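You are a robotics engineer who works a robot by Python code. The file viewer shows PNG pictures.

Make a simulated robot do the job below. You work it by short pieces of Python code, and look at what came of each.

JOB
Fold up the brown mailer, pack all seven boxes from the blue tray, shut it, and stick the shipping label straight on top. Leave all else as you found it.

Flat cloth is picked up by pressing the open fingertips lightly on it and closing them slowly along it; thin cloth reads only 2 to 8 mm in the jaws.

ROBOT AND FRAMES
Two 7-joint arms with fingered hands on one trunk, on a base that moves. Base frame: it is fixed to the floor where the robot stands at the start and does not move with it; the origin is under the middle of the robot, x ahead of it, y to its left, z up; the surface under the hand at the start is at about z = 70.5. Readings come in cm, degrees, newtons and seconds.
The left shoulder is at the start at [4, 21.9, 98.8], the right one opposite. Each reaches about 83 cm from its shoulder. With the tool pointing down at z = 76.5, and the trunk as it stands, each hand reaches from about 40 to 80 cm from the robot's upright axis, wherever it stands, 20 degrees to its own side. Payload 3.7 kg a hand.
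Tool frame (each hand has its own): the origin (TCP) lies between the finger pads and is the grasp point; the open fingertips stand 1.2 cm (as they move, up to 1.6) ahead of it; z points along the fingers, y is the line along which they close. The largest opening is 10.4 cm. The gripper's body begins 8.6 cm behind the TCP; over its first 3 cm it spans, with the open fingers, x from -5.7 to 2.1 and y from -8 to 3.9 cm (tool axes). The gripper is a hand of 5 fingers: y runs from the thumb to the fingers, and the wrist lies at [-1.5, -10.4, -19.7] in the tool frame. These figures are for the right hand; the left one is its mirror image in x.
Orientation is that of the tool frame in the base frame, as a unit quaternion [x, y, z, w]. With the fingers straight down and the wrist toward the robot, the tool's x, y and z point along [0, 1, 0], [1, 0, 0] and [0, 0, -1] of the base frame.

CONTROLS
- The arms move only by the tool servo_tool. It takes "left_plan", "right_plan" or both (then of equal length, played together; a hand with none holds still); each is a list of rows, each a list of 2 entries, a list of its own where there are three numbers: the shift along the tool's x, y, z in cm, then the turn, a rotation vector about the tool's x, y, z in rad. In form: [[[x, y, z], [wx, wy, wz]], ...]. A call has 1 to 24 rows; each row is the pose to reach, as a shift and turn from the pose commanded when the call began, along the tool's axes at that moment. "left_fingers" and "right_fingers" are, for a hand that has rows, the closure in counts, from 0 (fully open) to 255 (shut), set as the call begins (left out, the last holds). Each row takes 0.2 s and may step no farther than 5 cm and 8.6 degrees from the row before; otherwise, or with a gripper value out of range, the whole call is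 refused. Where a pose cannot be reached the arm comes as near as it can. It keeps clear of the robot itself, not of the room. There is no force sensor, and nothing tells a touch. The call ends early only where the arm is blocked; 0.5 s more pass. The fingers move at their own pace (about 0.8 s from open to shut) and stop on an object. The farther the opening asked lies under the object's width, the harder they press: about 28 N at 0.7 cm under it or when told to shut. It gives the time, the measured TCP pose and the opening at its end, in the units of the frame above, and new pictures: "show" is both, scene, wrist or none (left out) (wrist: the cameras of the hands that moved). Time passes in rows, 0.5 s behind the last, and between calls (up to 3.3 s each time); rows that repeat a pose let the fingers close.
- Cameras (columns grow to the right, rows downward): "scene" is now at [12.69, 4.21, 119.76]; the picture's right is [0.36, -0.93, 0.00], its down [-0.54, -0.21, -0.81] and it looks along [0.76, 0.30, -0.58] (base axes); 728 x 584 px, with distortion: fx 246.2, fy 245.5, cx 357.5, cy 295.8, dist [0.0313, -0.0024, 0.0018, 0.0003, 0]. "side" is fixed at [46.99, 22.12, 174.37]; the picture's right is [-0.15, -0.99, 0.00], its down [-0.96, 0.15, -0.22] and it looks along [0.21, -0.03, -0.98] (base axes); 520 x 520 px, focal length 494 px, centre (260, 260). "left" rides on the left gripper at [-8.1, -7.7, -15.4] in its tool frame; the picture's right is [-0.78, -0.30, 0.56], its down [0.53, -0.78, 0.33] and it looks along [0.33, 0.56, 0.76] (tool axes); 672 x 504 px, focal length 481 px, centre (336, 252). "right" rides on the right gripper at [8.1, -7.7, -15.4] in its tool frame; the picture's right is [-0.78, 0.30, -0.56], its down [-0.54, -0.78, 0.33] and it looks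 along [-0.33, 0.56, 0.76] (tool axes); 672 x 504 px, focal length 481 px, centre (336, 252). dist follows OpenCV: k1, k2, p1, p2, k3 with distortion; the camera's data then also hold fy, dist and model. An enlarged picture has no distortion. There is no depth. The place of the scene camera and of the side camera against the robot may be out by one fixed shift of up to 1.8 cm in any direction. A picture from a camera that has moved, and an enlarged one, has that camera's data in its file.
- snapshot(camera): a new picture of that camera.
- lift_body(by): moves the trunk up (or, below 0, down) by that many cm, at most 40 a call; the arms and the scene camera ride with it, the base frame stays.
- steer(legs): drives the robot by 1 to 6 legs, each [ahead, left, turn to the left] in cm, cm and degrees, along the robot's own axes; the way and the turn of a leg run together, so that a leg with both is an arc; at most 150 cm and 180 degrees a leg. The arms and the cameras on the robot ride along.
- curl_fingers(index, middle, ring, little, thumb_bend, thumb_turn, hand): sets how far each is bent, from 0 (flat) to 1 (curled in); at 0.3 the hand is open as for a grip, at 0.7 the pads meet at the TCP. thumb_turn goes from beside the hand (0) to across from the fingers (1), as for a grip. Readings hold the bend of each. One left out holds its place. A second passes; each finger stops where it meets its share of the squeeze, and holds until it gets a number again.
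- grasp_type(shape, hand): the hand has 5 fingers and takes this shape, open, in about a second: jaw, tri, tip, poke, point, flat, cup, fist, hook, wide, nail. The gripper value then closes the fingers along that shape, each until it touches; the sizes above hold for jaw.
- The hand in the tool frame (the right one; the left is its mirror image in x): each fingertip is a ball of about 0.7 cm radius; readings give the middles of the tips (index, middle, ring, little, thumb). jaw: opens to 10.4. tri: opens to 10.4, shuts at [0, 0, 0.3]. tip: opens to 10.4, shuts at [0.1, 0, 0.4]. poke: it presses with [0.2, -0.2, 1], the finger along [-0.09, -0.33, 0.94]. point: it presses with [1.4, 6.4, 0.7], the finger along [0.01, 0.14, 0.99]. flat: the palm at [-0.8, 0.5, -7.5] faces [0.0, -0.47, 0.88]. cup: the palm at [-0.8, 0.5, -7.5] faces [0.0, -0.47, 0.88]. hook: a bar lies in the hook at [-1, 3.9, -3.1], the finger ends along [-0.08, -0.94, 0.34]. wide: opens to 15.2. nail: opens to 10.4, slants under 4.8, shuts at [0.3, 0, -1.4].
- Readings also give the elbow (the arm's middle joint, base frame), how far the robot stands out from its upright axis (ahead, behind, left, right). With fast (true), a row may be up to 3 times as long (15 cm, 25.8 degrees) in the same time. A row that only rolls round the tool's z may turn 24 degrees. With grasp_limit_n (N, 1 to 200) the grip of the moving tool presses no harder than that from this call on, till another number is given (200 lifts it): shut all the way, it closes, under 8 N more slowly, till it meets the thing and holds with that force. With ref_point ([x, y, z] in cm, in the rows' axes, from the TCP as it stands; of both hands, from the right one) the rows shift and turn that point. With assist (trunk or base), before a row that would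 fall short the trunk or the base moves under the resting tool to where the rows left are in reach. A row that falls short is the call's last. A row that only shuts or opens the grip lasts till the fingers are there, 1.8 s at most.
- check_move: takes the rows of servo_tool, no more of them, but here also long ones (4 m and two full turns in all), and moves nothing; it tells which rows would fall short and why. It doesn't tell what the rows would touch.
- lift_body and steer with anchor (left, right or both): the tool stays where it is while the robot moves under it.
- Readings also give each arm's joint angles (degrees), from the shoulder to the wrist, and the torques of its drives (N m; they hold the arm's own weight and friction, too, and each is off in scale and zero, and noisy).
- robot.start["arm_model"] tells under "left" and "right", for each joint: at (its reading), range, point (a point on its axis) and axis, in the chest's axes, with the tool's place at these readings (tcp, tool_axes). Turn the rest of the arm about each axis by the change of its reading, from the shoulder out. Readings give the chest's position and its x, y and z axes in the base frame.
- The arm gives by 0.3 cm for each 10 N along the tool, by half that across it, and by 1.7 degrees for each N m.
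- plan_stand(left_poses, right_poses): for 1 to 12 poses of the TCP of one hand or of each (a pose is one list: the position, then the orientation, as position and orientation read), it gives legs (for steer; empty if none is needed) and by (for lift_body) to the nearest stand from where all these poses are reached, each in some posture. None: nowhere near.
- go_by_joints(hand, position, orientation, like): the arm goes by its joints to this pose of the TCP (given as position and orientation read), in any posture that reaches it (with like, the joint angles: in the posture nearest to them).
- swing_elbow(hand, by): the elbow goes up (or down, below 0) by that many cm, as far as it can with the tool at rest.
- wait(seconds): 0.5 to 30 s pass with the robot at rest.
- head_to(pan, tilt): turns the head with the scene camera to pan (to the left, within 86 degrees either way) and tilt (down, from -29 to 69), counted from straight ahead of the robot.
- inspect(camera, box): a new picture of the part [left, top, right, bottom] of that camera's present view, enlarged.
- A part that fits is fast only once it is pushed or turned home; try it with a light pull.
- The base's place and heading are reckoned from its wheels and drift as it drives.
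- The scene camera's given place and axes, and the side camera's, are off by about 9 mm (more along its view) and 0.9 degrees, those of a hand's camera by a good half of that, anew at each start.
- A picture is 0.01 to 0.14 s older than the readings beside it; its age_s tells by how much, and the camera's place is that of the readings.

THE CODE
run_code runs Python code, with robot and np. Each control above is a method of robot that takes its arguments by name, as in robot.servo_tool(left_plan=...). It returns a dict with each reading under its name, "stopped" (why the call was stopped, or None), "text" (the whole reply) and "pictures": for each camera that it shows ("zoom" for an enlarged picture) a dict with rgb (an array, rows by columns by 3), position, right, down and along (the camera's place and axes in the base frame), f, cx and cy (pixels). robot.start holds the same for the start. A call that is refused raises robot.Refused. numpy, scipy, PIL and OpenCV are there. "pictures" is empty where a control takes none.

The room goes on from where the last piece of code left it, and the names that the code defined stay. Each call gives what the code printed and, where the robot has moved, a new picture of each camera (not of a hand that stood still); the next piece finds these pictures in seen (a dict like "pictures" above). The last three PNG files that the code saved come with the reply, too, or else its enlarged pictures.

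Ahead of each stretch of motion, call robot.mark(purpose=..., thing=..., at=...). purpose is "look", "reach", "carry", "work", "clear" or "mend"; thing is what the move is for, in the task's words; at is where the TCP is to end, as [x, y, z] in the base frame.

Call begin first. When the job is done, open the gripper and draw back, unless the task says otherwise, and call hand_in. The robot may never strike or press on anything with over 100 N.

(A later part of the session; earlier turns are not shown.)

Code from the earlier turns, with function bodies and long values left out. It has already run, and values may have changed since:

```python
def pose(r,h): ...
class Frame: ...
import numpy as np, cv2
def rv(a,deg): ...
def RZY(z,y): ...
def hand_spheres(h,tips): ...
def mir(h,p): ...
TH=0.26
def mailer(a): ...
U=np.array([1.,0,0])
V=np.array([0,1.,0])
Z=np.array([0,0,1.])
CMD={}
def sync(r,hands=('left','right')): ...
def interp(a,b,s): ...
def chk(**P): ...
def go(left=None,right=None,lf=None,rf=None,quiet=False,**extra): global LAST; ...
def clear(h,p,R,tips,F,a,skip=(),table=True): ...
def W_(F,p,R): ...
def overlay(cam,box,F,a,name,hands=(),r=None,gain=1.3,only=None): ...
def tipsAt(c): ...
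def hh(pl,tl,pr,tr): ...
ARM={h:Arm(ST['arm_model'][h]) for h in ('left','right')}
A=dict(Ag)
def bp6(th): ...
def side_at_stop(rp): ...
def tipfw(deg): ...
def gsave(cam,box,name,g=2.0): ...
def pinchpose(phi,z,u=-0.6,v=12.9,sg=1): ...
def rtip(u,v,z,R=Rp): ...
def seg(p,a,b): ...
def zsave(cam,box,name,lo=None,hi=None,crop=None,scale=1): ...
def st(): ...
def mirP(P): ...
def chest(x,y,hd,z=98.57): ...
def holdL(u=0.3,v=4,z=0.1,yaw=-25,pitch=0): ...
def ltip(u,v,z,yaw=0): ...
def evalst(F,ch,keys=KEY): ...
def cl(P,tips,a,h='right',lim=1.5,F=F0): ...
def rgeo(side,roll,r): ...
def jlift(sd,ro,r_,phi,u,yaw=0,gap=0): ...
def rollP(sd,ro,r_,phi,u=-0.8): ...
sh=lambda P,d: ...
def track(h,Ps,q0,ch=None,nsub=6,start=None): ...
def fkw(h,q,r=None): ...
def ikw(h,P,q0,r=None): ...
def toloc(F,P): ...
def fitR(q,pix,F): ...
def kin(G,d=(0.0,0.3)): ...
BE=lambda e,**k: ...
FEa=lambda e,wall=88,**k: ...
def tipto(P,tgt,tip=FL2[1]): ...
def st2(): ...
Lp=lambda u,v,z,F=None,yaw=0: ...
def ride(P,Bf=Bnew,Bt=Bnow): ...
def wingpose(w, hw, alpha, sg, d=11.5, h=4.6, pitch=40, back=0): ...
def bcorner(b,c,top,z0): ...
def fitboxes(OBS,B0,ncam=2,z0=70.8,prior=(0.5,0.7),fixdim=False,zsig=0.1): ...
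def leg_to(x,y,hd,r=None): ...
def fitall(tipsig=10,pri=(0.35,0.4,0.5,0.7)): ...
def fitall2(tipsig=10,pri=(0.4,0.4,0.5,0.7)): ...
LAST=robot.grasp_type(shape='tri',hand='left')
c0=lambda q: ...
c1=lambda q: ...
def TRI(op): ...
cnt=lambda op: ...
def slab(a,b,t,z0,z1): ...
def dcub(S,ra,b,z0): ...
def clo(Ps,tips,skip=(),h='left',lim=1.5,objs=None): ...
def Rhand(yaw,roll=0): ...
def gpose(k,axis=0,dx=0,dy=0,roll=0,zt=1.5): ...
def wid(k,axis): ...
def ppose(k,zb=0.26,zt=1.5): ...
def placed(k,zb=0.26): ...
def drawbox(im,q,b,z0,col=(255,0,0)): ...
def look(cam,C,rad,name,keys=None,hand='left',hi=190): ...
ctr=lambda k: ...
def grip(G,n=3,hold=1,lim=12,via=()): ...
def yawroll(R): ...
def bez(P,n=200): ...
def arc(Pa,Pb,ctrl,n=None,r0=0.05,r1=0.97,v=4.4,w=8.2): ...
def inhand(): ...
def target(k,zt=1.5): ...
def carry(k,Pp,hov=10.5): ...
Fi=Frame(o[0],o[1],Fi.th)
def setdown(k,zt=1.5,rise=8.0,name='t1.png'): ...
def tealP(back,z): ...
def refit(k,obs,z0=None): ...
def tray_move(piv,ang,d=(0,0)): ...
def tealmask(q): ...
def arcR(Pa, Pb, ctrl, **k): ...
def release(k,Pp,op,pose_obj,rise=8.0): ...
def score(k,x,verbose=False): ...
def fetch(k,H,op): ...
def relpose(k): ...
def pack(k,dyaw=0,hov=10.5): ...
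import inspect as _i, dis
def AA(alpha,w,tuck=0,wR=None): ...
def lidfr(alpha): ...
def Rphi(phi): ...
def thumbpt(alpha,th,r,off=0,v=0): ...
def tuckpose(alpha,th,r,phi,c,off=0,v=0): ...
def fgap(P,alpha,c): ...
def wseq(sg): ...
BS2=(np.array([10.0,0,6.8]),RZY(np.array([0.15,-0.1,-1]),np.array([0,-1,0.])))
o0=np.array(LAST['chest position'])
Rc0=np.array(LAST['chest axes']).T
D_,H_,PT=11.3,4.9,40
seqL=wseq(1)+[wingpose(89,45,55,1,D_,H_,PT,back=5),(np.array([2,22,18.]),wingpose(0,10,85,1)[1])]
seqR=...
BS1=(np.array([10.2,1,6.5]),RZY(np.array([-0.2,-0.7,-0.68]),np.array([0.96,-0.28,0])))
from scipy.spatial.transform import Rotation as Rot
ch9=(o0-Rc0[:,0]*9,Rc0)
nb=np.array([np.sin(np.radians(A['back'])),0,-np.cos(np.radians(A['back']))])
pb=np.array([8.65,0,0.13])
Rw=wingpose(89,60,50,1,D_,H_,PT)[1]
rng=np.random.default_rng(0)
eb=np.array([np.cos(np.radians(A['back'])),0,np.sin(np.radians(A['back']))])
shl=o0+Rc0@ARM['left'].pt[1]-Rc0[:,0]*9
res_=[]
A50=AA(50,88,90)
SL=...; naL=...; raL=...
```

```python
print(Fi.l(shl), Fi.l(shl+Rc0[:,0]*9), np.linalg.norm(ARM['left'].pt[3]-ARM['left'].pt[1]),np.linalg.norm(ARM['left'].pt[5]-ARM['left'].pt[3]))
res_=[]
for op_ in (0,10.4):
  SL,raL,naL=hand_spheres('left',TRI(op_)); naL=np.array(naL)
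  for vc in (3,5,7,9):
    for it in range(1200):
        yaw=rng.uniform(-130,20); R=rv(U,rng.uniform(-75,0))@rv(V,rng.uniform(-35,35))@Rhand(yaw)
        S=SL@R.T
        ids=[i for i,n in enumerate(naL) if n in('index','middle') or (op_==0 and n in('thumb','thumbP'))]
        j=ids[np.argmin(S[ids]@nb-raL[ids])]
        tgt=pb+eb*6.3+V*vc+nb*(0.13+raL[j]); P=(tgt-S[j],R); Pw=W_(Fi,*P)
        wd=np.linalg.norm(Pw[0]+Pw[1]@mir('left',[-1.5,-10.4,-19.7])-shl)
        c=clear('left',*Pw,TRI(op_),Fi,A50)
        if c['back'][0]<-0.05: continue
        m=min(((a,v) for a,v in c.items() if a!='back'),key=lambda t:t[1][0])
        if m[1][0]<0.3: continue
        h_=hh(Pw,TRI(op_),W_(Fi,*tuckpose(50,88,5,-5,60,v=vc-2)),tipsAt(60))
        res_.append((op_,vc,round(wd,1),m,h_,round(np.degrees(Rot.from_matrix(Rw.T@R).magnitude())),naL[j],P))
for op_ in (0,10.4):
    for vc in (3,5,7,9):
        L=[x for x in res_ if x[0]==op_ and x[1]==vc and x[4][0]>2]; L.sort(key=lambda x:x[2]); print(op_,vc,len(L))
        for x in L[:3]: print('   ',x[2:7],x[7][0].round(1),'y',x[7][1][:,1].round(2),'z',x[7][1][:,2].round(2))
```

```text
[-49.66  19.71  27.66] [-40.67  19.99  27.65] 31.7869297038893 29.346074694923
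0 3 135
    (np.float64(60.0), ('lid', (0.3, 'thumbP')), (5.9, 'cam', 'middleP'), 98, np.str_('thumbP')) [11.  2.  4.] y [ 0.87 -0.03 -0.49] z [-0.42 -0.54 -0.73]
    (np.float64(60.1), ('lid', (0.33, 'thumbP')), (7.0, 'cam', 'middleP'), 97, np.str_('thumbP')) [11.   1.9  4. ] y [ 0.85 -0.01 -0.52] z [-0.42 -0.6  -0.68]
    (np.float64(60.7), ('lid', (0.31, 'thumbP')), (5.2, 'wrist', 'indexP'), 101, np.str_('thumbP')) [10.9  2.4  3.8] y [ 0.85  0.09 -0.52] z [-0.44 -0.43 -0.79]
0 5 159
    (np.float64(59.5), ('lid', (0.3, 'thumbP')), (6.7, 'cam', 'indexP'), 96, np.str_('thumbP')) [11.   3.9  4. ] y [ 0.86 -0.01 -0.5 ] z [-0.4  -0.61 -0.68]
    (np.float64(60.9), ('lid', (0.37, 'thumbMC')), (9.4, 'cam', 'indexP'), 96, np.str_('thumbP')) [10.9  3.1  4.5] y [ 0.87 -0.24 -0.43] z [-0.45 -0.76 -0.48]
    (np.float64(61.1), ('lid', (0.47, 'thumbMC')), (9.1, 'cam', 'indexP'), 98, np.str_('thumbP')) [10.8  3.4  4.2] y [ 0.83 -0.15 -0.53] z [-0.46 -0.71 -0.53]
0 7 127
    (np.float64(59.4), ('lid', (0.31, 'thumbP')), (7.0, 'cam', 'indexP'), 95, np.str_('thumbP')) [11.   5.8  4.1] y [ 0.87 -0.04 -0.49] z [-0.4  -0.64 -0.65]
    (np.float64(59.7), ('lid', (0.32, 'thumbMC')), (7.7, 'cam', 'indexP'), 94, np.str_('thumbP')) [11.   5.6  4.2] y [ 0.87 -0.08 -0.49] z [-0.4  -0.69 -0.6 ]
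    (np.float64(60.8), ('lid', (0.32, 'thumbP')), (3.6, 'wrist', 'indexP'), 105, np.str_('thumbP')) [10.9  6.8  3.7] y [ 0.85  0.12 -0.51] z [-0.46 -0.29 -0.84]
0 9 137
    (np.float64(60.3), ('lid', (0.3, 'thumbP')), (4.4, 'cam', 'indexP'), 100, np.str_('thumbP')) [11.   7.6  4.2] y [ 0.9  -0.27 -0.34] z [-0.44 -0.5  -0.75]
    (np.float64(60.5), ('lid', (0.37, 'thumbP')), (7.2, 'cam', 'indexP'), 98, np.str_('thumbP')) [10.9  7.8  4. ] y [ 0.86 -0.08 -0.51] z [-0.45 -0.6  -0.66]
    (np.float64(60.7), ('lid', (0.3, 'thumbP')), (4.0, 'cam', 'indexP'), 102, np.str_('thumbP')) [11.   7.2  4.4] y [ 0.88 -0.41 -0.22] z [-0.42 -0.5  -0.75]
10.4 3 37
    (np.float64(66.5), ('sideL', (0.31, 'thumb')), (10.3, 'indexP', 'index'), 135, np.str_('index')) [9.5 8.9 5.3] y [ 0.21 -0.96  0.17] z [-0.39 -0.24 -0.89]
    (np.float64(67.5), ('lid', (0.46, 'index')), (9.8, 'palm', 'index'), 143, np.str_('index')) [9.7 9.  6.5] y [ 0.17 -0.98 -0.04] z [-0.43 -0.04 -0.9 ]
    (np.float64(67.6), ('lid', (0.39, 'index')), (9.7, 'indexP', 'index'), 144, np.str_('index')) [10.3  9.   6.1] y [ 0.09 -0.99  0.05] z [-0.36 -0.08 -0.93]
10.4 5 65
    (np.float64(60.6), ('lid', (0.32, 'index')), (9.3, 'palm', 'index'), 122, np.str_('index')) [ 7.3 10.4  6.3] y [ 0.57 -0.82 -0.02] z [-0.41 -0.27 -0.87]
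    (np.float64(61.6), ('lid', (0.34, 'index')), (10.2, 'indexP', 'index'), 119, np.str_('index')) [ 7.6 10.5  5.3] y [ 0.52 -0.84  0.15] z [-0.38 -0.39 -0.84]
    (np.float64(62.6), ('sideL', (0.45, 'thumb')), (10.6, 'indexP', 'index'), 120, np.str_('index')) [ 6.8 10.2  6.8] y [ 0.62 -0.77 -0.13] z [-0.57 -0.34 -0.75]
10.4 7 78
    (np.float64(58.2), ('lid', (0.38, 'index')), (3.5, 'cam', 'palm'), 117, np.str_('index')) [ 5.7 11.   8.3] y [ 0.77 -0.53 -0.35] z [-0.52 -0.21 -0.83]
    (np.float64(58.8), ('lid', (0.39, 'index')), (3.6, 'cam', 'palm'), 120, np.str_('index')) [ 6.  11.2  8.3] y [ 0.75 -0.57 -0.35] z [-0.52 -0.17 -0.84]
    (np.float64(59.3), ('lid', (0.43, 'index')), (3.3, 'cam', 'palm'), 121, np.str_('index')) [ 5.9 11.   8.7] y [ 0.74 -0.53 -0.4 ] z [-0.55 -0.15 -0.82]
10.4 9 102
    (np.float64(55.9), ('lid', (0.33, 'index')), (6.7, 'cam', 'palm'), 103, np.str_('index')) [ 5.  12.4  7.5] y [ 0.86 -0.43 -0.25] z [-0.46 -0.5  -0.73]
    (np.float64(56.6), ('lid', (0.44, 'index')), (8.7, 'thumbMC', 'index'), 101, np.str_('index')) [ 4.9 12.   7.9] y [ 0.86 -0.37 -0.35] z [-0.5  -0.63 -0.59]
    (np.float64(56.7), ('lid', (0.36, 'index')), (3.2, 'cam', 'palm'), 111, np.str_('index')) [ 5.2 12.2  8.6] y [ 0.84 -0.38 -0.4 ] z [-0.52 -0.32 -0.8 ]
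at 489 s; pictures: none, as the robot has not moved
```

```python
from scipy.optimize import brentq
D_,H_,PT=11.3,4.9,42
WK=[(2,6,93),(25,30,92),(50,48,89),(75,59,85),(94,64,78),(94,64,62),(89,62,50)]
def wp(w,hw,al,sg,back=0): return wingpose(w,hw,al,sg,D_,H_,PT,back)
CC=80
def straddle(al,th,r=4.6,v=0,gap=0):
    phi=brentq(lambda p: fgap(tuckpose(al,th,r,p,CC,0,v),al,CC)[0].min()-gap+1e-3,-40,60); return tuckpose(al,th,r,phi,CC,0,v),phi
for al,th in [(50,88),(45,100),(38,108),(26,108),(17,108)]:
    P,phi=straddle(al,th); print(al,th,round(phi,1),P[0].round(1),fgap(P,al,CC))
Rb=RZY(np.array([-0.47,-0.74,-0.48]),np.array([0.87,-0.26,-0.42]))
SL,raL,naL=hand_spheres('left',TRI(0)); naL=np.array(naL)
def backstop(R,vc=3,hc=6.2,gap=0):
    S=SL@R.T; ids=[i for i,n in enumerate(naL) if n in('index','middle','thumb','thumbP')]; j=ids[np.argmin(S[ids]@nb-raL[ids])]
    return (pb+eb*hc+V*vc+nb*(0.13+raL[j]+gap)-S[j],R)
BS=backstop(Rb); print(BS[0],clear('left',*W_(Fi,*BS),TRI(0),Fi,A50))
def retreat(sg): 
    P=wp(89,62,50,sg); H,e1,n=lidfr(50); return (P[0]+2.6*n+1.8*e1+sg*V*0.8,wp(89,58,52,sg)[1])
RL=[retreat(1),(np.array([-4,19,15.]),interp(retreat(1),BS,0.3)[1]),(np.array([6,20,12.]),interp(retreat(1),BS,0.65)[1]),(BS[0]+[2.5,5,1.5],BS[1]),BS]
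T0=tuckpose(50,-3,5,-6,CC,1.5,1)
RR=[retreat(-1),(np.array([-3,-17,21.]),interp(retreat(-1),T0,0.4)[1]),(np.array([0,-10,29.]),interp(retreat(-1),T0,0.8)[1]),T0,tuckpose(50,45,4.8,-6,CC,0,1),straddle(50,88,v=1)[0]]
LW=[(np.array([0,14,20.]),interp(toloc(Fi,CMD['left']),wp(2,6,93,1),0.6)[1]),wp(2,6,93,1,4.5)]+[wp(*x,1) for x in WK]
RW=[wp(2,6,93,-1,7),wp(2,6,93,-1,4.5)]+[wp(*x,-1) for x in WK]
LS=LW+[LW[-1]]*len(RR)+RL+[BS]*3
RS=RW+RR+[RR[-1]]*len(RL)+[straddle(38,108,v=1)[0],straddle(17,108,v=1)[0],(np.array([-10,1,9.3]),Rphi(0))]
print(len(LS),len(RS))
for db,dz in [(0,8),(3,0),(5,0),(4,5),(3,8)]:
    d=Rc0[:,0]*db-[0,0,dz]; f=lambda L:[(W_(Fi,*P)[0]+d,W_(Fi,*P)[1]) for P in L]
    print('=====',db,dz); res=chk(left=f(LS),right=f(RS))
```

```text
50 88 -10.3 [-1.8  0.  18.4] (array([ 0.05, -0.  ,  0.37]), array([5.7, 5.8, 5.6]))
45 100 -4.3 [-2.   0.  16.7] (array([ 0.05, -0.  ,  0.36]), array([6.6, 6.6, 6.5]))
38 108 2.3 [-2.4  0.  14.9] (array([ 0.05, -0.  ,  0.36]), array([7.3, 7.3, 7.1]))
26 108 14.3 [-3.6  0.  12.4] (array([ 0.05, -0.  ,  0.36]), array([7.3, 7.3, 7.1]))
17 108 23.3 [-4.2  0.  10.3] (array([ 0.05, -0.  ,  0.36]), array([7.3, 7.3, 7.1]))
[10.88  1.09  4.42] {'back': (-0.0, 'thumbP'), 'lid': (0.44, 'thumbMC'), 'table': (1.75, 'littleP'), 'wingL': (1.9, 'flange'), 'earBL': (2.05, 'palm'), 'sideL': (2.06, 'flange'), 'stripL': (2.19, 'flange'), 'innerL': (2.32, 'flange')}
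23 23
===== 0 8
right hand would fall short: row 11, 12, 13, 14, 15, 16, 17, 18, 19 (row 11: joint 4 at its end (1 is at the shoulder); short by 5.6 cm and 24.0 degrees; another posture of the arm reaches the last pose; with assist the robot looks for a place from which the rows are in reach)
left fingertips at the last pose, as now bent (base frame): [[80.2, 38.1, 66.4], [80.6, 39.2, 65.0], [84.4, 44.0, 67.8], [85.1, 44.9, 67.3], [78.3, 41.7, 67.5]]
right fingertips at the last pose, as now bent (base frame): [[64.6, 52.1, 71.5], [63.6, 50.8, 71.5], [62.6, 49.3, 71.8], [61.9, 48.1, 73.1], [61.1, 54.0, 71.6]]
===== 3 0
left hand would fall short: row 17, 18 (row 17: joint 4 at its end (1 is at the shoulder); short by 5.0 cm and 27.0 degrees; another posture of the arm reaches the last pose; with assist the robot looks for a place from which the rows are in reach)
right hand would fall short: row 11, 12, 13, 14, 15, 16, 17, 18 (row 11: joint 4 at its end (1 is at the shoulder); short by 7.9 cm and 34.0 degrees; another posture of the arm reaches the last pose; with assist the robot looks for a place from which the rows are in reach)
left fingertips at the last pose, as now bent (base frame): [[82.7, 36.3, 74.4], [83.1, 37.4, 73.0], [86.8, 42.2, 75.8], [87.6, 43.2, 75.3], [80.8, 39.9, 75.5]]
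right fingertips at the last pose, as now bent (base frame): [[67.0, 50.4, 79.5], [66.0, 49.0, 79.5], [65.1, 47.6, 79.8], [64.4, 46.4, 81.1], [63.5, 52.2, 79.6]]
===== 5 0
right hand would fall short: row 11, 12, 13, 14 (row 11: joint 4 at its end (1 is at the shoulder); short by 7.0 cm and 31.0 degrees; another posture of the arm reaches the last pose; with assist the robot looks for a place from which the rows are in reach)
left fingertips at the last pose, as now bent (base frame): [[84.3, 35.2, 74.4], [84.7, 36.3, 73.0], [88.5, 41.1, 75.8], [89.2, 42.0, 75.3], [82.4, 38.8, 75.5]]
right fingertips at the last pose, as now bent (base frame): [[68.7, 49.2, 79.5], [67.6, 47.9, 79.5], [66.7, 46.5, 79.8], [66.0, 45.2, 81.1], [65.2, 51.1, 79.6]]
===== 4 5
right hand would fall short: row 11, 12, 13, 14 (row 11: joint 4 at its end (1 is at the shoulder); short by 5.3 cm and 23.0 degrees; another posture of the arm reaches the last pose; with assist the robot looks for a place from which the rows are in reach)
left fingertips at the last pose, as now bent (base frame): [[83.5, 35.8, 69.4], [83.9, 36.9, 68.0], [87.6, 41.7, 70.8], [88.4, 42.6, 70.3], [81.6, 39.4, 70.5]]
right fingertips at the last pose, as now bent (base frame): [[67.8, 49.8, 74.5], [66.8, 48.5, 74.5], [65.9, 47.0, 74.8], [65.2, 45.8, 76.1], [64.4, 51.7, 74.6]]
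===== 3 8
right hand would fall short: row 11, 12, 13, 14 (row 11: joint 4 at its end (1 is at the shoulder); short by 4.3 cm and 19.0 degrees; another posture of the arm reaches the last pose; with assist the robot looks for a place from which the rows are in reach)
left fingertips at the last pose, as now bent (base frame): [[82.7, 36.4, 66.4], [83.1, 37.5, 65.0], [86.8, 42.2, 67.8], [87.6, 43.2, 67.3], [80.8, 40.0, 67.5]]
right fingertips at the last pose, as now bent (base frame): [[67.0, 50.4, 71.5], [66.0, 49.0, 71.5], [65.1, 47.6, 71.8], [64.4, 46.4, 73.1], [63.5, 52.3, 71.6]]
at 489 s; pictures: scene, side
```

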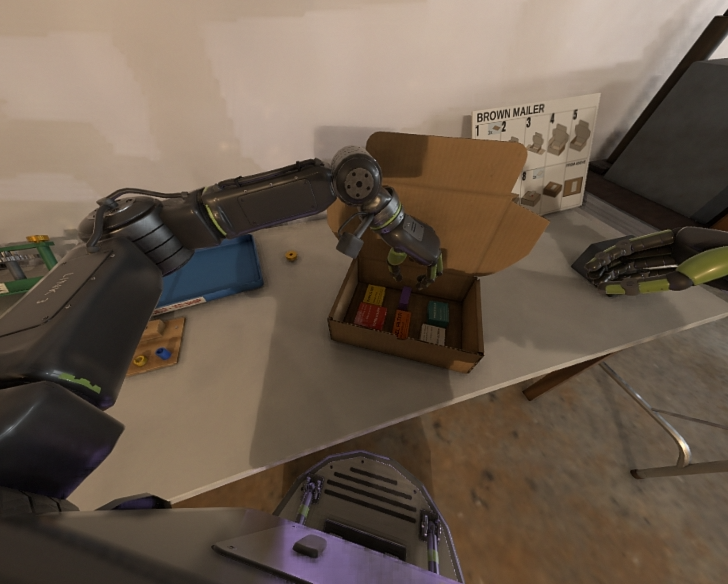

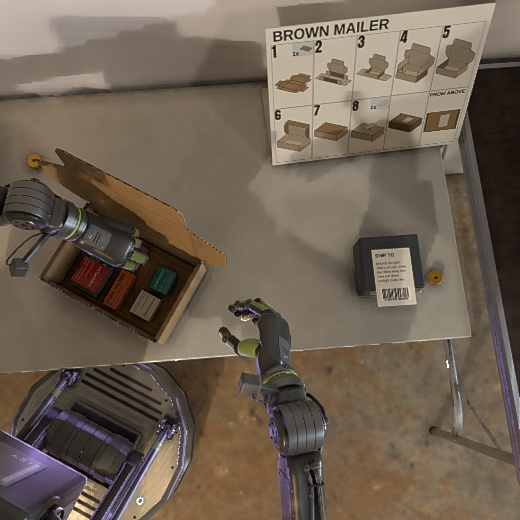

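```python
import time
from scipy.optimize import least_squares
from scipy.spatial.transform import Slerp
from scipy.interpolate import CubicSpline
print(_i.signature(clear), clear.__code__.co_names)
def Rphi(phi,roll=0): p=np.radians(phi); return RZY(np.array([np.sin(p),0,-np.cos(p)]),np.array([np.cos(p),0,np.sin(p)]))@rv([0,1,0],roll)
ROLL=20
def tuckpose(alpha,th,r,phi,c,off=0,v=0):
    R=Rphi(phi,ROLL); return thumbpt(alpha,th,r,off,v)-R@tipsAt(c)[4],R
print(Rphi(0,20).round(2))
for al,th in [(50,88),(45,100),(38,108),(26,108),(17,108)]:
    P,phi=straddle(al,th,v=1); print(al,th,round(phi,1),P[0].round(1),fgap(P,al,CC),{a:v for a,v in clear('right',*W_(Fi,*P),tipsAt(CC),Fi,AA(al,88,th)).items() if v[0]<1.0},(P[0]+P[1]@[-1.5,-10.4,-19.7]).round(1))
t0=time.time(); [clear('right',*W_(Fi,*P),tipsAt(CC),Fi,A50) for _ in range(10)]; print((time.time()-t0)/10)
M=mailer(A50); print({k_:list(v.keys()) for k_,v in list(M.items())[:1]}, list(M.keys()))
```

```text
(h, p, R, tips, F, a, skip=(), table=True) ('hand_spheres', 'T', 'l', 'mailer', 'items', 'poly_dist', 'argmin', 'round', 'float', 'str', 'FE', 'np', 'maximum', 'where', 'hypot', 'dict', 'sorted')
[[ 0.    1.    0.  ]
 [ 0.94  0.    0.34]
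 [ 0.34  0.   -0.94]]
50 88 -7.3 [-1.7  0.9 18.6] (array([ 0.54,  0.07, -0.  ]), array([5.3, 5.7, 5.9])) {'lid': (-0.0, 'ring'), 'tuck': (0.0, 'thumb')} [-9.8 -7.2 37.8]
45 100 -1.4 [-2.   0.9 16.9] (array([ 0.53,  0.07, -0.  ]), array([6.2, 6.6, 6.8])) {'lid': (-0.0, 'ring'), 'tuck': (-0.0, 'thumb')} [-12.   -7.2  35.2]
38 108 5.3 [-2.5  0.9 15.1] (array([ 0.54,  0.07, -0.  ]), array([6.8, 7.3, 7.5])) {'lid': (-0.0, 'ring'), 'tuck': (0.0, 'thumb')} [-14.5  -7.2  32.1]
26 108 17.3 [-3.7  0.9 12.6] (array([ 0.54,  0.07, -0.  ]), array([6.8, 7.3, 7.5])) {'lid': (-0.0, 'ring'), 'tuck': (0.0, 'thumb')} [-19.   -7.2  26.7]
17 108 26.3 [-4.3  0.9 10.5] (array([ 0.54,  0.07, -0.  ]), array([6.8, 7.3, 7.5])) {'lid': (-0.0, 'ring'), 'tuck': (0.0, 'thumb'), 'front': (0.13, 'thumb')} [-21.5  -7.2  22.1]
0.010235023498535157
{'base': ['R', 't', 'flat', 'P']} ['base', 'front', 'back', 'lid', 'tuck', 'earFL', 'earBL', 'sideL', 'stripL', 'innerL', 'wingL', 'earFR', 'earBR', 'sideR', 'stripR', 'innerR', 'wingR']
at 489 s; pictures: none, as the robot has not moved
```

```python
def panels(a,names=('lid','tuck','wingL','wingR','sideL','sideR','stripL','stripR','innerL','innerR','front','back')):
    M=mailer(a); return [(n,M[n]['R'],M[n]['t'],np.array(M[n]['flat'],float)) for n in names]
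def pdist(S,pan):
    n,R,t,fl=pan; Q=(S-t)@R; p=Q[:,:2]; a=fl[:,:2]; b=np.roll(a,-1,0); e=b-a; d=p[:,None]-a[None]
    s=np.clip((d*e).sum(2)/((e*e).sum(1)+1e-9),0,1); de=np.linalg.norm(d-s[...,None]*e,axis=2).min(1)
    cond=(a[None,:,1]>p[:,None,1])!=(b[None,:,1]>p[:,None,1]); xi=a[None,:,0]+(p[:,None,1]-a[None,:,1])*e[None,:,0]/np.where(np.abs(e[None,:,1])<1e-9,1e-9,e[None,:,1])
    ins=(cond&(p[:,None,0]<xi)).sum(1)%2==1
    return np.hypot(np.where(ins,0,de),Q[:,2]-TH/2)-TH/2
def fastclear(P,sph,pans):
    S=P[0]+sph[0]@P[1].T; return np.array([(pdist(S,p)-sph[1]).min() for p in pans]+[(S[:,2]-sph[1]).min()])
def sphs(h,tips): S,ra,na=hand_spheres(h,tips); return S,np.array(ra)
pans=panels(A50); print(dict(zip([p[0] for p in pans]+['table'],fastclear(BS,sphs('left',TRI(0)),pans).round(2))))
from math import comb
def optpath(h,Pa,Pb,tips,a,ctrl,shoulder,N=22,cmin=1.3,wdmin=29,wdmax=57,iters=25,rot0=None):
    sph=sphs(h,tips); pans=panels(a); s=np.linspace(0,1,N); m=len(ctrl)+1
    B=np.array([[comb(m,i)*t**i*(1-t)**(m-i) for i in range(m+1)] for t in s]); rvt=Rot.from_matrix(Pb[1]@Pa[1].T).as_rotvec(); wr=mir(h,[-1.5,-10.4,-19.7])
    ca,cb=fastclear(Pa,sph,pans),fastclear(Pb,sph,pans)
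    def build(x,B=B):
        C=np.vstack([Pa[0],x[:3*(m-1)].reshape(-1,3),Pb[0]]); Cr=np.vstack([np.zeros(3),x[3*(m-1):].reshape(-1,3)/20,rvt])
        return [(p,R@Pa[1]) for p,R in zip(B@C,Rot.from_rotvec(B@Cr).as_matrix())],B@C,B@Cr
    def f(x):
        Ps,p,r=build(x); out=[]
        for P in Ps[1:-1]:
            need=np.minimum(cmin,np.minimum(ca+0.12*np.linalg.norm(P[0]-Pa[0])-0.1,cb+0.2*np.linalg.norm(P[0]-Pb[0])-0.1))
            wd=np.linalg.norm(P[0]+P[1]@wr-shoulder); out+=list(8*np.maximum(0,need-fastclear(P,sph,pans)))+[4*max(0,wdmin-wd),4*max(0,wd-wdmax)]
        return np.r_[out,0.35*np.diff(p,axis=0).ravel(),0.35*20*np.diff(r,axis=0).ravel(),1.0*np.diff(p,2,axis=0).ravel(),15*np.diff(r,2,axis=0).ravel()]
    x0=np.r_[np.ravel(ctrl),np.ravel([rvt*20*i/m for i in range(1,m)])]
    sol=least_squares(f,x0,max_nfev=iters,diff_step=None); t=np.linspace(0,1,80); Bd=np.array([[comb(m,i)*u**i*(1-u)**(m-i) for i in range(m+1)] for u in t])
    Ps=build(sol.x,Bd)[0]; cs=np.array([fastclear(P,sph,pans) for P in Ps]); wd=[np.linalg.norm(P[0]+P[1]@wr-shoulder) for P in Ps]
    print(h,'cost',round(sol.cost,1),'clear',{n:round(float(c),2) for n,c in zip([p[0] for p in pans]+['table'],cs.min(0)) if c<2},'wd',round(min(wd),1),round(max(wd),1),'len',round(sum(np.linalg.norm(a_[0]-b_[0]) for a_,b_ in zip(Ps,Ps[1:])),1))
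    return Ps
def shoulder(h,db=0,dz=0): return Fi.l(np.array(LAST['chest position'])+np.array(LAST['chest axes']).T@(ARM[h].pt[1]-[db,0,0])+[0,0,dz])
t0=time.time()
T0=tuckpose(50,-3,5,-6,CC,1.2,1)
PR=optpath('right',wp(89,62,50,-1),T0,tipsAt(cnt(3.6)),AA(50,88,-3),[(-8,-13,13),(0,-28,18),(5,-15,30),(1,-2,31)],shoulder('right',5),wdmin=27.5,iters=15)
print(time.time()-t0); print(np.array([np.r_[P[0],P[0]+P[1]@[-1.5,-10.4,-19.7]] for P in PR[::8]]).round(1))
```

```text
{'lid': np.float64(0.44), 'tuck': np.float64(9.53), 'wingL': np.float64(1.9), 'wingR': np.float64(12.24), 'sideL': np.float64(2.06), 'sideR': np.float64(12.85), 'stripL': np.float64(2.19), 'stripR': np.float64(12.74), 'innerL': np.float64(2.32), 'innerR': np.float64(12.36), 'front': np.float64(16.83), 'back': np.float64(0.0), 'table': np.float64(1.75)}
right cost 12.2 clear {'lid': 1.14, 'tuck': 1.54, 'wingR': 1.13, 'sideR': 1.31, 'stripR': 1.31, 'innerR': 1.35, 'front': 1.65, 'table': 1.64} wd 27.7 44.1 len 37.8
32.73262429237366
[[ -2.3 -12.4  13.6 -24.3 -10.6  10.8]
 [ -4.6 -13.6  12.4 -26.6 -12.3   9. ]
 [ -4.5 -15.1  12.  -26.4 -13.6   7.6]
 [ -2.8 -16.7  12.3 -24.6 -14.9   7.7]
 [ -0.3 -18.   13.4 -22.2 -16.3   9.7]
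 [  2.2 -18.6  15.3 -20.1 -17.5  13.8]
 [  4.  -17.8  17.6 -18.2 -18.3  20. ]
 [  4.7 -15.3  20.2 -16.2 -18.2  27.6]
 [  4.1 -11.   22.7 -13.5 -16.4  35.3]
 [  2.6  -5.   24.9 -10.2 -12.5  41.6]]
at 489 s; pictures: none, as the robot has not moved
```

```python
ST=Frame(-53,4,-10,0)   # stance in the mailer frame
shL=ST.w(np.array([3.7,21.7,27.65])); shR=ST.w(np.array([3.7,-21.7,27.65])); print(shL,shR)
PR=optpath('right',wp(89,62,50,-1),T0,tipsAt(cnt(3.6)),AA(50,88,-3),[(-8,-13,14),(-2,-24,20),(2,-15,30),(1,-2,31)],shR,wdmin=29,iters=12,N=18)
print(np.array([np.r_[P[0],P[0]+P[1]@[-1.5,-10.4,-19.7]] for P in PR[::8]+PR[-1:]]).round(1))
```

```text
[-45.59  24.73  27.65] [-53.12 -18.01  27.65]
right cost 10.3 clear {'lid': 1.77, 'tuck': 1.22, 'wingR': 1.13} wd 29.0 50.1 len 32.2
[[ -2.3 -12.4  13.6 -24.3 -10.6  10.8]
 [ -5.3 -13.1  14.2 -27.4 -15.5  12.1]
 [ -5.8 -14.1  15.9 -27.3 -20.2  14.7]
 [ -4.8 -14.9  18.3 -25.3 -23.9  18.7]
 [ -3.1 -15.4  20.9 -22.3 -26.3  23.9]
 [ -1.2 -15.1  23.3 -19.1 -26.9  29.4]
 [  0.4 -13.7  25.1 -15.9 -25.7  34.6]
 [  1.3 -11.2  26.2 -13.2 -22.7  38.7]
 [  1.6  -7.5  26.5 -11.  -18.2  41.5]
 [  1.3  -3.   26.2  -9.1 -12.6  43.5]
 [  1.    0.9  26.1  -7.4  -7.2  45.1]]
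at 489 s; pictures: none, as the robot has not moved
```

```python
Rb=RZY(np.array([-0.50,-0.72,-0.48]),np.array([0.86,-0.29,-0.42])); BS=backstop(Rb,vc=3.5,hc=6.0); print(BS[0],clear('left',*W_(Fi,*BS),TRI(0),Fi,A50), np.linalg.norm(BS[0]+BS[1]@[1.5,-10.4,-19.7]-shL))
BSa=(BS[0]+[1.8,1.5,0.8],BS[1])
PL=optpath('left',wp(89,62,50,1),BSa,TRI(3.2),A50,[(-8,13,13),(-5,26,12),(12,22,8),(14,8,6)],shL,wdmin=27,wdmax=58.5,iters=12,N=18)
print(np.array([np.r_[P[0],P[0]+P[1]@[1.5,-10.4,-19.7]] for P in PL[::8]+PL[-1:]]).round(1))
```

```text
[10.79  1.56  4.22] {'back': (-0.0, 'thumbP'), 'lid': (0.53, 'thumbMC'), 'table': (1.54, 'littleP'), 'sideL': (2.24, 'flange'), 'wingL': (2.24, 'heel'), 'earBL': (2.28, 'palm'), 'stripL': (2.39, 'flange')} 58.338725598485425
left cost 12.3 clear {'lid': 0.81, 'wingL': 0.84, 'sideL': 1.24, 'stripL': 1.24, 'innerL': 1.38, 'front': 1.96, 'back': 0.76} wd 26.9 59.9 len 33.9
[[ -2.3  12.4  13.6 -24.3  10.6  10.8]
 [ -3.3  13.1  11.6 -25.4  15.6  10.3]
 [ -3.1  14.5  10.9 -24.5  20.9  11.4]
 [ -1.3  16.   10.3 -20.9  26.2  13.1]
 [  1.8  17.    9.4 -15.   30.8  14.6]
 [  5.6  17.4   8.4  -7.6  33.9  15.6]
 [  9.4  16.7   7.5  -0.1  34.9  16.3]
 [ 12.4  15.    6.9   5.9  33.9  16.9]
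 [ 13.9  12.1   6.6   9.7  31.   17.7]
 [ 13.7   7.9   6.3  11.7  26.6  18.3]
 [ 12.6   3.1   5.   13.4  21.3  17.8]]
at 489 s; pictures: none, as the robot has not moved
```

```python
Fc=Frame(33.79,71.13,-35.1,70.5)
BSa=(BS[0]+[1.2,1.5,0.6],BS[1])
LW=[wp(2,6,93,1,4.5)]+[wp(*x,1) for x in WK[::2]]+[wp(*WK[-2],1),wp(*WK[-1],1)]
LW=[(np.array([0,14,20.]),interp(toloc(Fi,CMD['left']),wp(2,6,93,1),0.6)[1]),wp(2,6,93,1,4.5)]+[wp(*WK[i],1) for i in (0,2,4,6)]
RW=[wp(2,6,93,-1,7),wp(2,6,93,-1,4.5)]+[wp(*WK[i],-1) for i in (0,2,4,6)]
RR=[PR[i] for i in (10,24,40,58,79)]+[straddle(50,88,v=2)[0]]
RL=[PL[i] for i in (8,20,36,52,66)]+[BSa,BS]
LS=LW+[LW[-1]]*len(RR)+RL+[BS]*3
RS=RW+RR+[RR[-1]]*len(RL)+[straddle(38,108,v=2)[0],straddle(17,108,v=2)[0],(np.array([-10,2,9.3]),Rphi(0,ROLL))]
for st in (Frame(-53,4,-10,0),Frame(-52,4,-10,0),Frame(-52,6,-10,0)):
    f=lambda L:[W_(Fc,*toloc(st,P)) for P in L]
    print('=====',st.o); res=chk(left=f(LS),right=f(RS))
```

```text
===== [-53.   4.   0.]
every row is in reach
left fingertips at the last pose, as now bent (base frame): [[91.5, 39.8, 74.2], [91.7, 40.9, 72.8], [94.7, 46.3, 75.6], [95.3, 47.3, 75.1], [89.1, 43.0, 75.3]]
right fingertips at the last pose, as now bent (base frame): [[73.8, 51.0, 79.7], [73.1, 49.5, 79.2], [72.5, 47.9, 78.9], [71.9, 46.3, 79.6], [70.0, 52.1, 79.6]]
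===== [-52.   4.   0.]
every row is in reach
left fingertips at the last pose, as now bent (base frame): [[90.6, 40.2, 74.2], [90.8, 41.4, 72.8], [93.7, 46.7, 75.6], [94.3, 47.8, 75.1], [88.2, 43.4, 75.3]]
right fingertips at the last pose, as now bent (base frame): [[72.9, 51.4, 79.7], [72.2, 50.0, 79.2], [71.6, 48.4, 78.9], [71.0, 46.7, 79.6], [69.1, 52.5, 79.6]]
===== [-52.   6.   0.]
every row is in reach
left fingertips at the last pose, as now bent (base frame): [[89.7, 38.4, 74.2], [90.0, 39.6, 72.8], [92.9, 44.9, 75.6], [93.5, 45.9, 75.1], [87.3, 41.6, 75.3]]
right fingertips at the last pose, as now bent (base frame): [[72.0, 49.6, 79.7], [71.3, 48.1, 79.2], [70.7, 46.6, 78.8], [70.2, 44.9, 79.6], [68.2, 50.7, 79.6]]
at 489 s; pictures: scene, side
```

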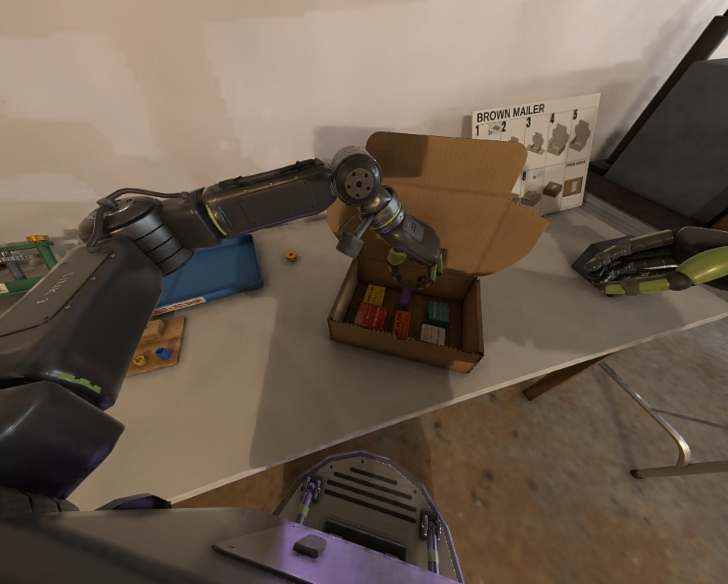

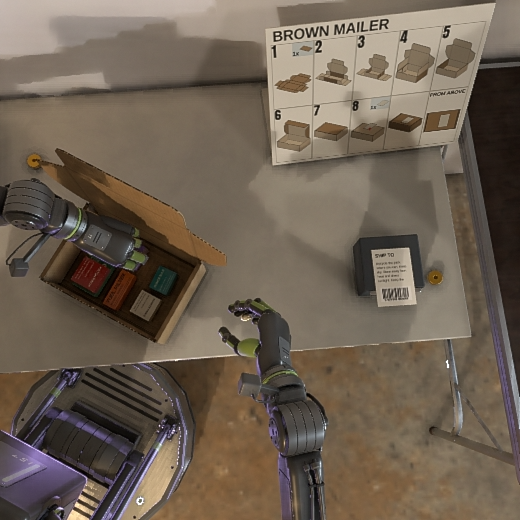

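```python
ST=Frame(-52.2,5,-10,0); tg=Fi.w(ST.o); leg=leg_to(tg[0],tg[1],Fi.th-10); print(tg,leg)
robot.mark(purpose='reach',thing="mailer lid's side wings (stand from which both hands reach them)",at=list(np.round(CMD['left'][0],1)))
r=robot.steer(legs=[[float(x) for x in np.ravel(leg)]],anchor='both'); LAST=r; print(r['text'][:1500]); 
print(pose(r,'left')[0]-CMD['left'][0],pose(r,'right')[0]-CMD['right'][0]); sync(r)
```

```text
[31.47 81.25 70.5 ] [-8.40345196923574, 6.125190896321134, -11.799256247306815]
time: 491.8
left_position: [73.25, 44.0, 80.13]
left_orientation: [0.945, -0.316, 0.082, 0.026]
left_gripper_width: 2.59
left_shape: tri
left_bend: [0.6, 0.6, 0.95, 0.96, 0.6, 1.0]
left_fingertips: [[-0.89, 2.0, 0.42], [0.86, 1.99, 0.44], [2.47, -0.71, -5.52], [3.63, -0.85, -6.22], [0.04, -2.07, 0.38]]
left_joint angles: [82.9, 31.0, -76.0, 83.8, 93.6, -63.2, -33.8]
left_joint torques: [24.11, 0.71, 8.47, 1.31, 0.08, 0.8, 0.07]
left_elbow: [80.08, 82.41, 95.55]
right_position: [56.08, 25.29, 90.21]
right_orientation: [0.812, 0.4, 0.362, -0.223]
right_gripper_width: 2.38
right_shape: jaw
right_bend: [0.61, 0.61, 0.6, 0.61, 0.61, 1.0]
right_fingertips: [[0.64, 1.94, 0.39], [-1.06, 1.92, 0.47], [-2.92, 1.98, 0.03], [-4.17, 2.17, -1.19], [0.02, -1.98, 0.27]]
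right_joint angles: [65.0, 47.0, -39.0, 78.7, 99.8, -71.3, 28.6]
right_joint torques: [13.07, 2.29, 6.64, 0.88, 0.51, 0.97, 0.06]
right_elbow: [16.47, 32.24, 90.38]
trunk travel left (down, up): [-22.2, 25.0]
robot x, y, heading: [31.37, 81.24, -47.0]
stands out: [63.9, 42.8, 43.9, 51.9]
chest position: [31.51, 80.82, 98.48]
chest axes: [[0.6827, -0.7307, -0.0024], [0.7307, 0.6827, 0.001], [0.0009, -0.0025, 1.0]]
head pan, tilt: [14.1, 50.1]
[ 0.02 -0.09 -0.18] [-0.17 -0.14 -0.04]
at 492 s; pictures: scene, side
```

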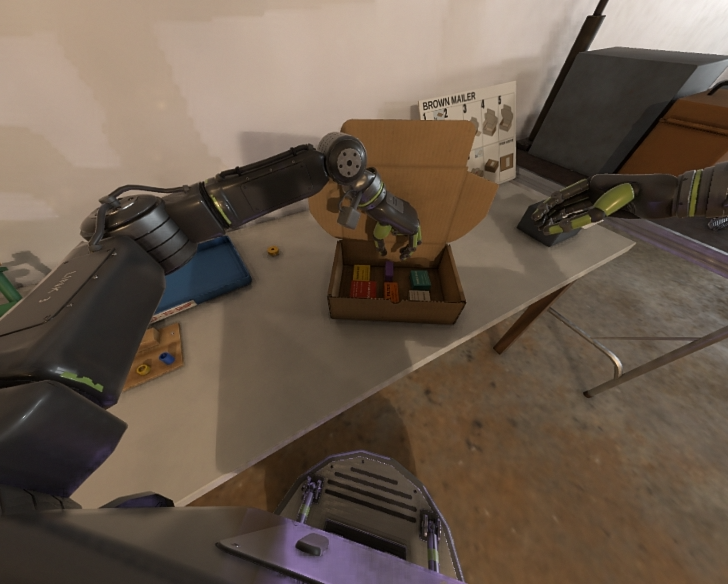

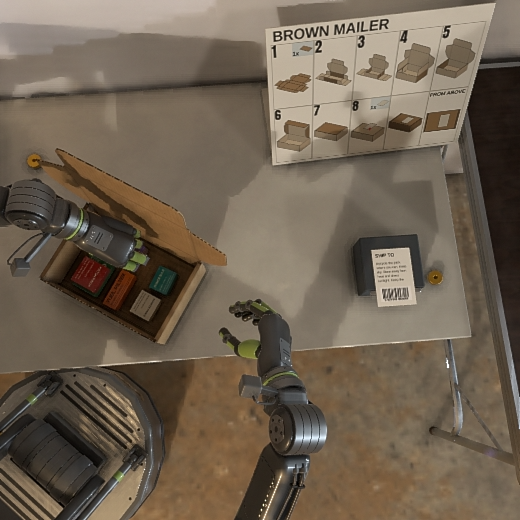

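```python
z3=zsave('side',[30,130,250,350],'b2.png')
ps=overlay('scene',[290,110,520,335],Fi,A,'b3.png',hands=('left',))
pl_=overlay('left',[0,0,672,504],Fi,A,'b1.png',hands=('left',))
```

```text
at 492 s; pictures: b2.png, b3.png, b1.png
```

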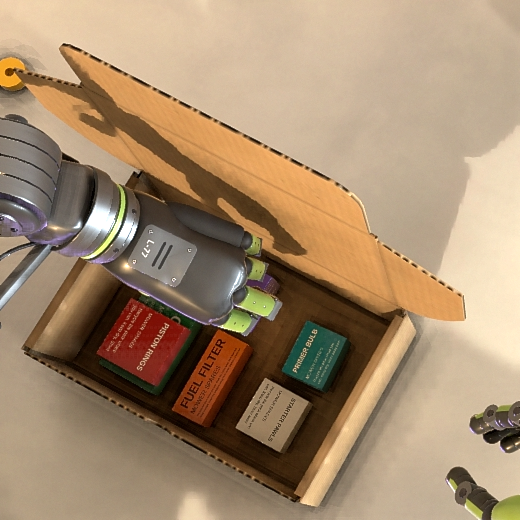

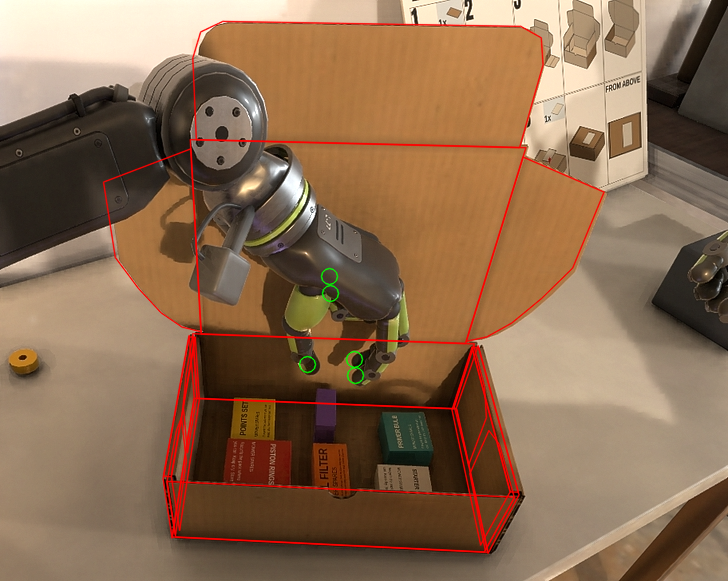

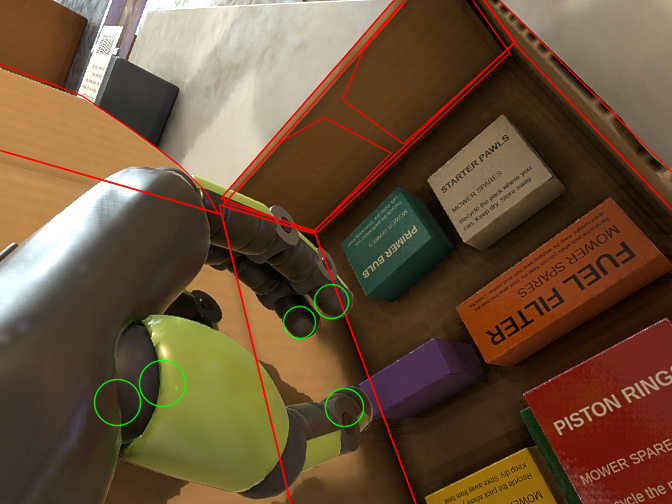

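```python
shL=shoulder('left'); shR=shoulder('right'); print(shL,shR)
PaL=toloc(Fi,CMD['left']); PaR=toloc(Fi,CMD['right'])
preL=wp(2,6,93,1,3.6); preR=wp(-2,4,93,-1,3.6); print(preL[0],preR[0],PaR[0])
print(clear('left',*W_(Fi,*preL),TRI(4.2),Fi,A),clear('right',*W_(Fi,*preR),tipsAt(cnt(4.2)),Fi,A))
P1=optpath('left',PaL,preL,TRI(4.2),A,[(1,3,18),(-1,18,22),(6,26,24)],shL,wdmin=29,iters=10,N=16,cmin=1.8)
P2=optpath('right',PaR,preR,tipsAt(cnt(4.2)),A,[(4,-24.5,21),(8,-23,23)],shR,wdmin=29,iters=6,N=10,cmin=1.8)
print(np.array([P[0] for P in P1[::8]]).round(1)); print(np.array([P[0] for P in P2[::16]]).round(1))
```

```text
[-44.3   25.49  28.07] [-51.95 -17.65  27.99]
[ 9.28 20.03 21.94] [  9.73 -20.04  21.91] [  1.08 -24.97  19.71]
{'wingL': (1.99, 'index')} {'wingR': (1.77, 'index')}
left cost 11.9 clear {'lid': 1.52, 'wingL': 1.77} wd 40.7 48.3 len 31.9
right cost 0.9 clear {'wingR': 1.77} wd 50.0 54.2 len 10.7
[[ 3.6  0.3  9.6]
 [ 2.7  3.8 12. ]
 [ 1.9  7.4 14.4]
 [ 1.4 10.9 16.8]
 [ 1.5 14.1 19. ]
 [ 2.  17.1 20.9]
 [ 3.1 19.4 22.3]
 [ 4.7 21.1 23.3]
 [ 6.4 21.8 23.6]
 [ 8.1 21.4 23.1]]
[[  1.1 -25.   19.7]
 [  3.4 -24.3  20.2]
 [  5.6 -23.6  20.7]
 [  7.6 -22.7  21.1]
 [  9.1 -21.6  21.6]]
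at 492 s; pictures: none, as the robot has not moved
```

```python
def resamp(Ps,v=3.5,w=7.5,n=None,e0=True,e1=True):
    d=np.array([max(np.linalg.norm(a[0]-b[0])/v,np.degrees(Rot.from_matrix(a[1].T@b[1]).magnitude())/w) for a,b in zip(Ps,Ps[1:])]); s=np.r_[0,np.cumsum(d)]
    n=n or int(np.ceil(s[-1]+0.5*e0+0.5*e1)); wt=np.ones(n)
    if e0 and n>2: wt[0]=0.5
    if e1 and n>2: wt[-1]=0.5
    out=[]
    for t in np.cumsum(wt)/wt.sum()*s[-1]:
        i=min(np.searchsorted(s,t),len(s)-1); i=max(i,1); out.append(interp(Ps[i-1],Ps[i],min(1,(t-s[i-1])/max(s[i]-s[i-1],1e-9))))
    return out
Wl=lambda L,F=None:[W_(F or Fi,*P) for P in L]
Ll=Wl(resamp(P1)); Lr=Wl(resamp(P2,n=len(Ll))); print(len(Ll))
res=chk(left=Ll,right=Lr)
if 'every row' in res['text']:
    robot.mark(purpose='reach',thing="mailer lid's side wings",at=list(np.round(Ll[-1][0],1)))
    r=go(left=Ll,right=Lr,lf=cnt(4.2),rf=cnt(4.2),quiet=True); print(r['stopped'],r['left_joint angles'],r['right_joint angles'])
    overlay('left',[0,0,672,504],Fi,A,'b1.png',hands=('left',)); overlay('right',[0,0,672,504],Fi,A,'b2.png',hands=('right',)); overlay('scene',[270,100,540,335],Fi,A,'b3.png',hands=('left','right'))
```

```text
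16
every row is in reach
left fingertips at the last pose, as now bent (base frame): [[90.9, 54.6, 92.8], [91.5, 55.6, 91.5], [92.1, 61.6, 94.4], [92.6, 62.8, 94.1], [87.7, 57.3, 92.4]]
right fingertips at the last pose, as now bent (base frame): [[67.8, 23.6, 92.7], [67.0, 22.8, 91.4], [66.1, 21.7, 90.4], [65.0, 20.1, 90.2], [64.5, 25.8, 92.5]]
TEXT: ["left joints allow a turn about the tool's z of: [120.0, -120.0]", "right joints allow a turn about the tool's z of: [70.0, -60.0]"]
None [82.7, 66.5, -67.9, 97.1, 89.2, -50.2, 63.3] [75.5, 32.5, -44.8, 65.0, 88.0, -67.9, 33.3]
at 496 s; pictures: scene, right, left, side, b1.png, b2.png, b3.png
```

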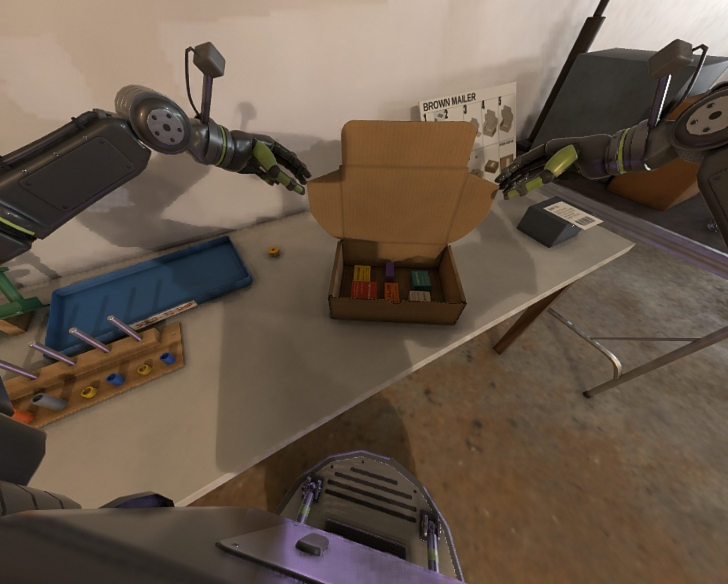

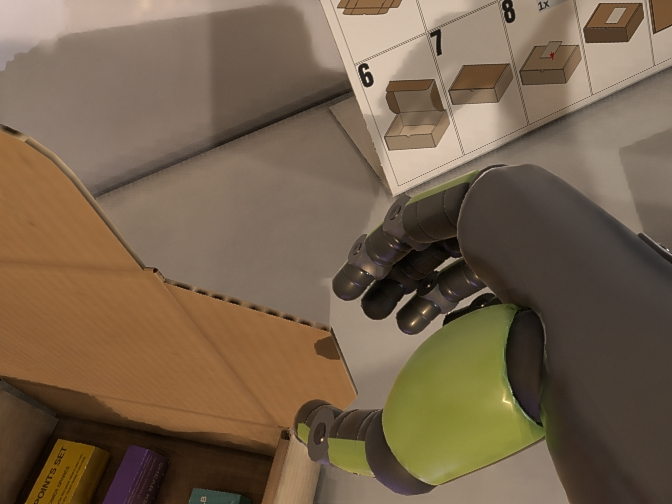

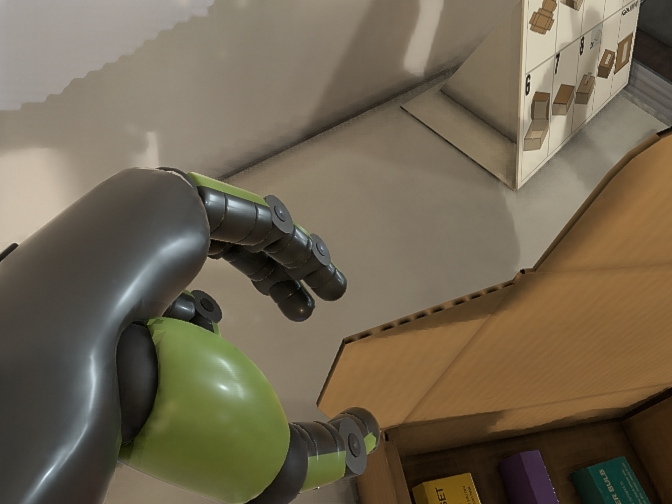

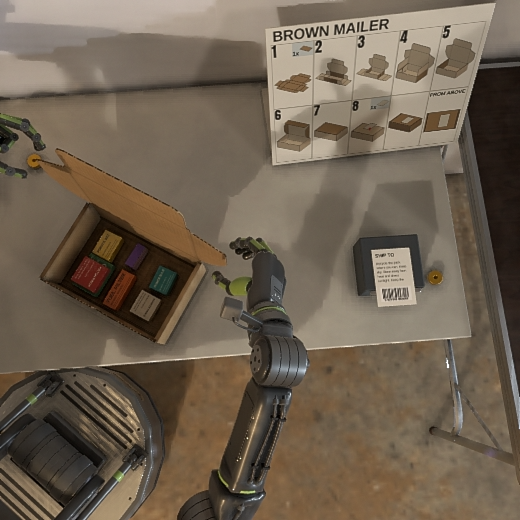

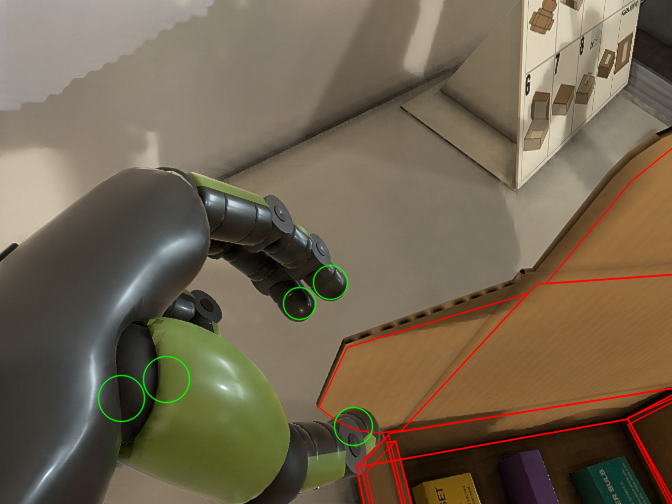

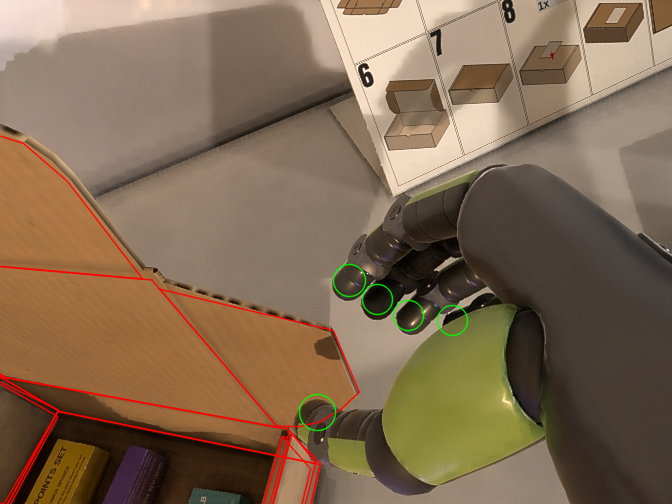

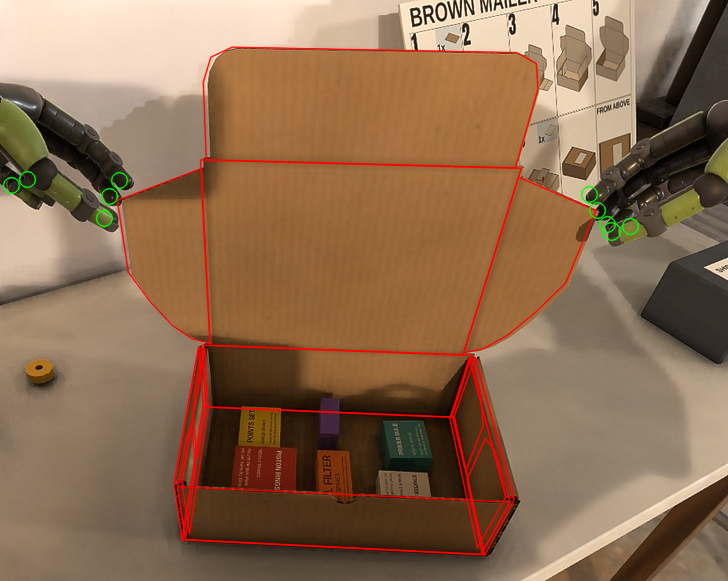

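```python
GL=wp(3,6,93.5,1); GR=wp(-1,4,93.5,-1)
Ll=Wl(resamp([preL,GL],n=3)); Lr=Wl(resamp([preR,GR],n=3))
robot.mark(purpose='reach',thing="mailer lid's side wings",at=list(np.round(Ll[-1][0],1)))
r=go(left=Ll,right=Lr,quiet=True)
r=go(left=Ll[-1:],right=Lr[-1:],lf=255,rf=255,grasp_limit_n=14,quiet=True)
print(r['stopped'],r['left_gripper_width'],r['right_gripper_width'],r['left_fingertips'],r['right_fingertips'])
zsave('side',[0,110,270,350],'b3.png');
```

```text
TEXT: ["left joints allow a turn about the tool's z of: [130.0, -120.0]", "right joints allow a turn about the tool's z of: [80.0, -60.0]"]
TEXT: ["left joints allow a turn about the tool's z of: [130.0, -120.0]", "right joints allow a turn about the tool's z of: [80.0, -60.0]"]
None 0.0 0.02 [[-0.83, 0.24, 0.38], [0.82, 0.43, 0.25], [2.53, -0.66, -5.75], [3.56, -0.84, -6.48], [0.06, -0.98, 0.24]] [[0.63, 0.72, 0.53], [-1.14, 0.86, 0.42], [-2.78, 1.27, -0.04], [-4.17, 0.62, -1.18], [0.0, -0.89, 0.37]]
at 499 s; pictures: scene, right, left, side, b3.png
```

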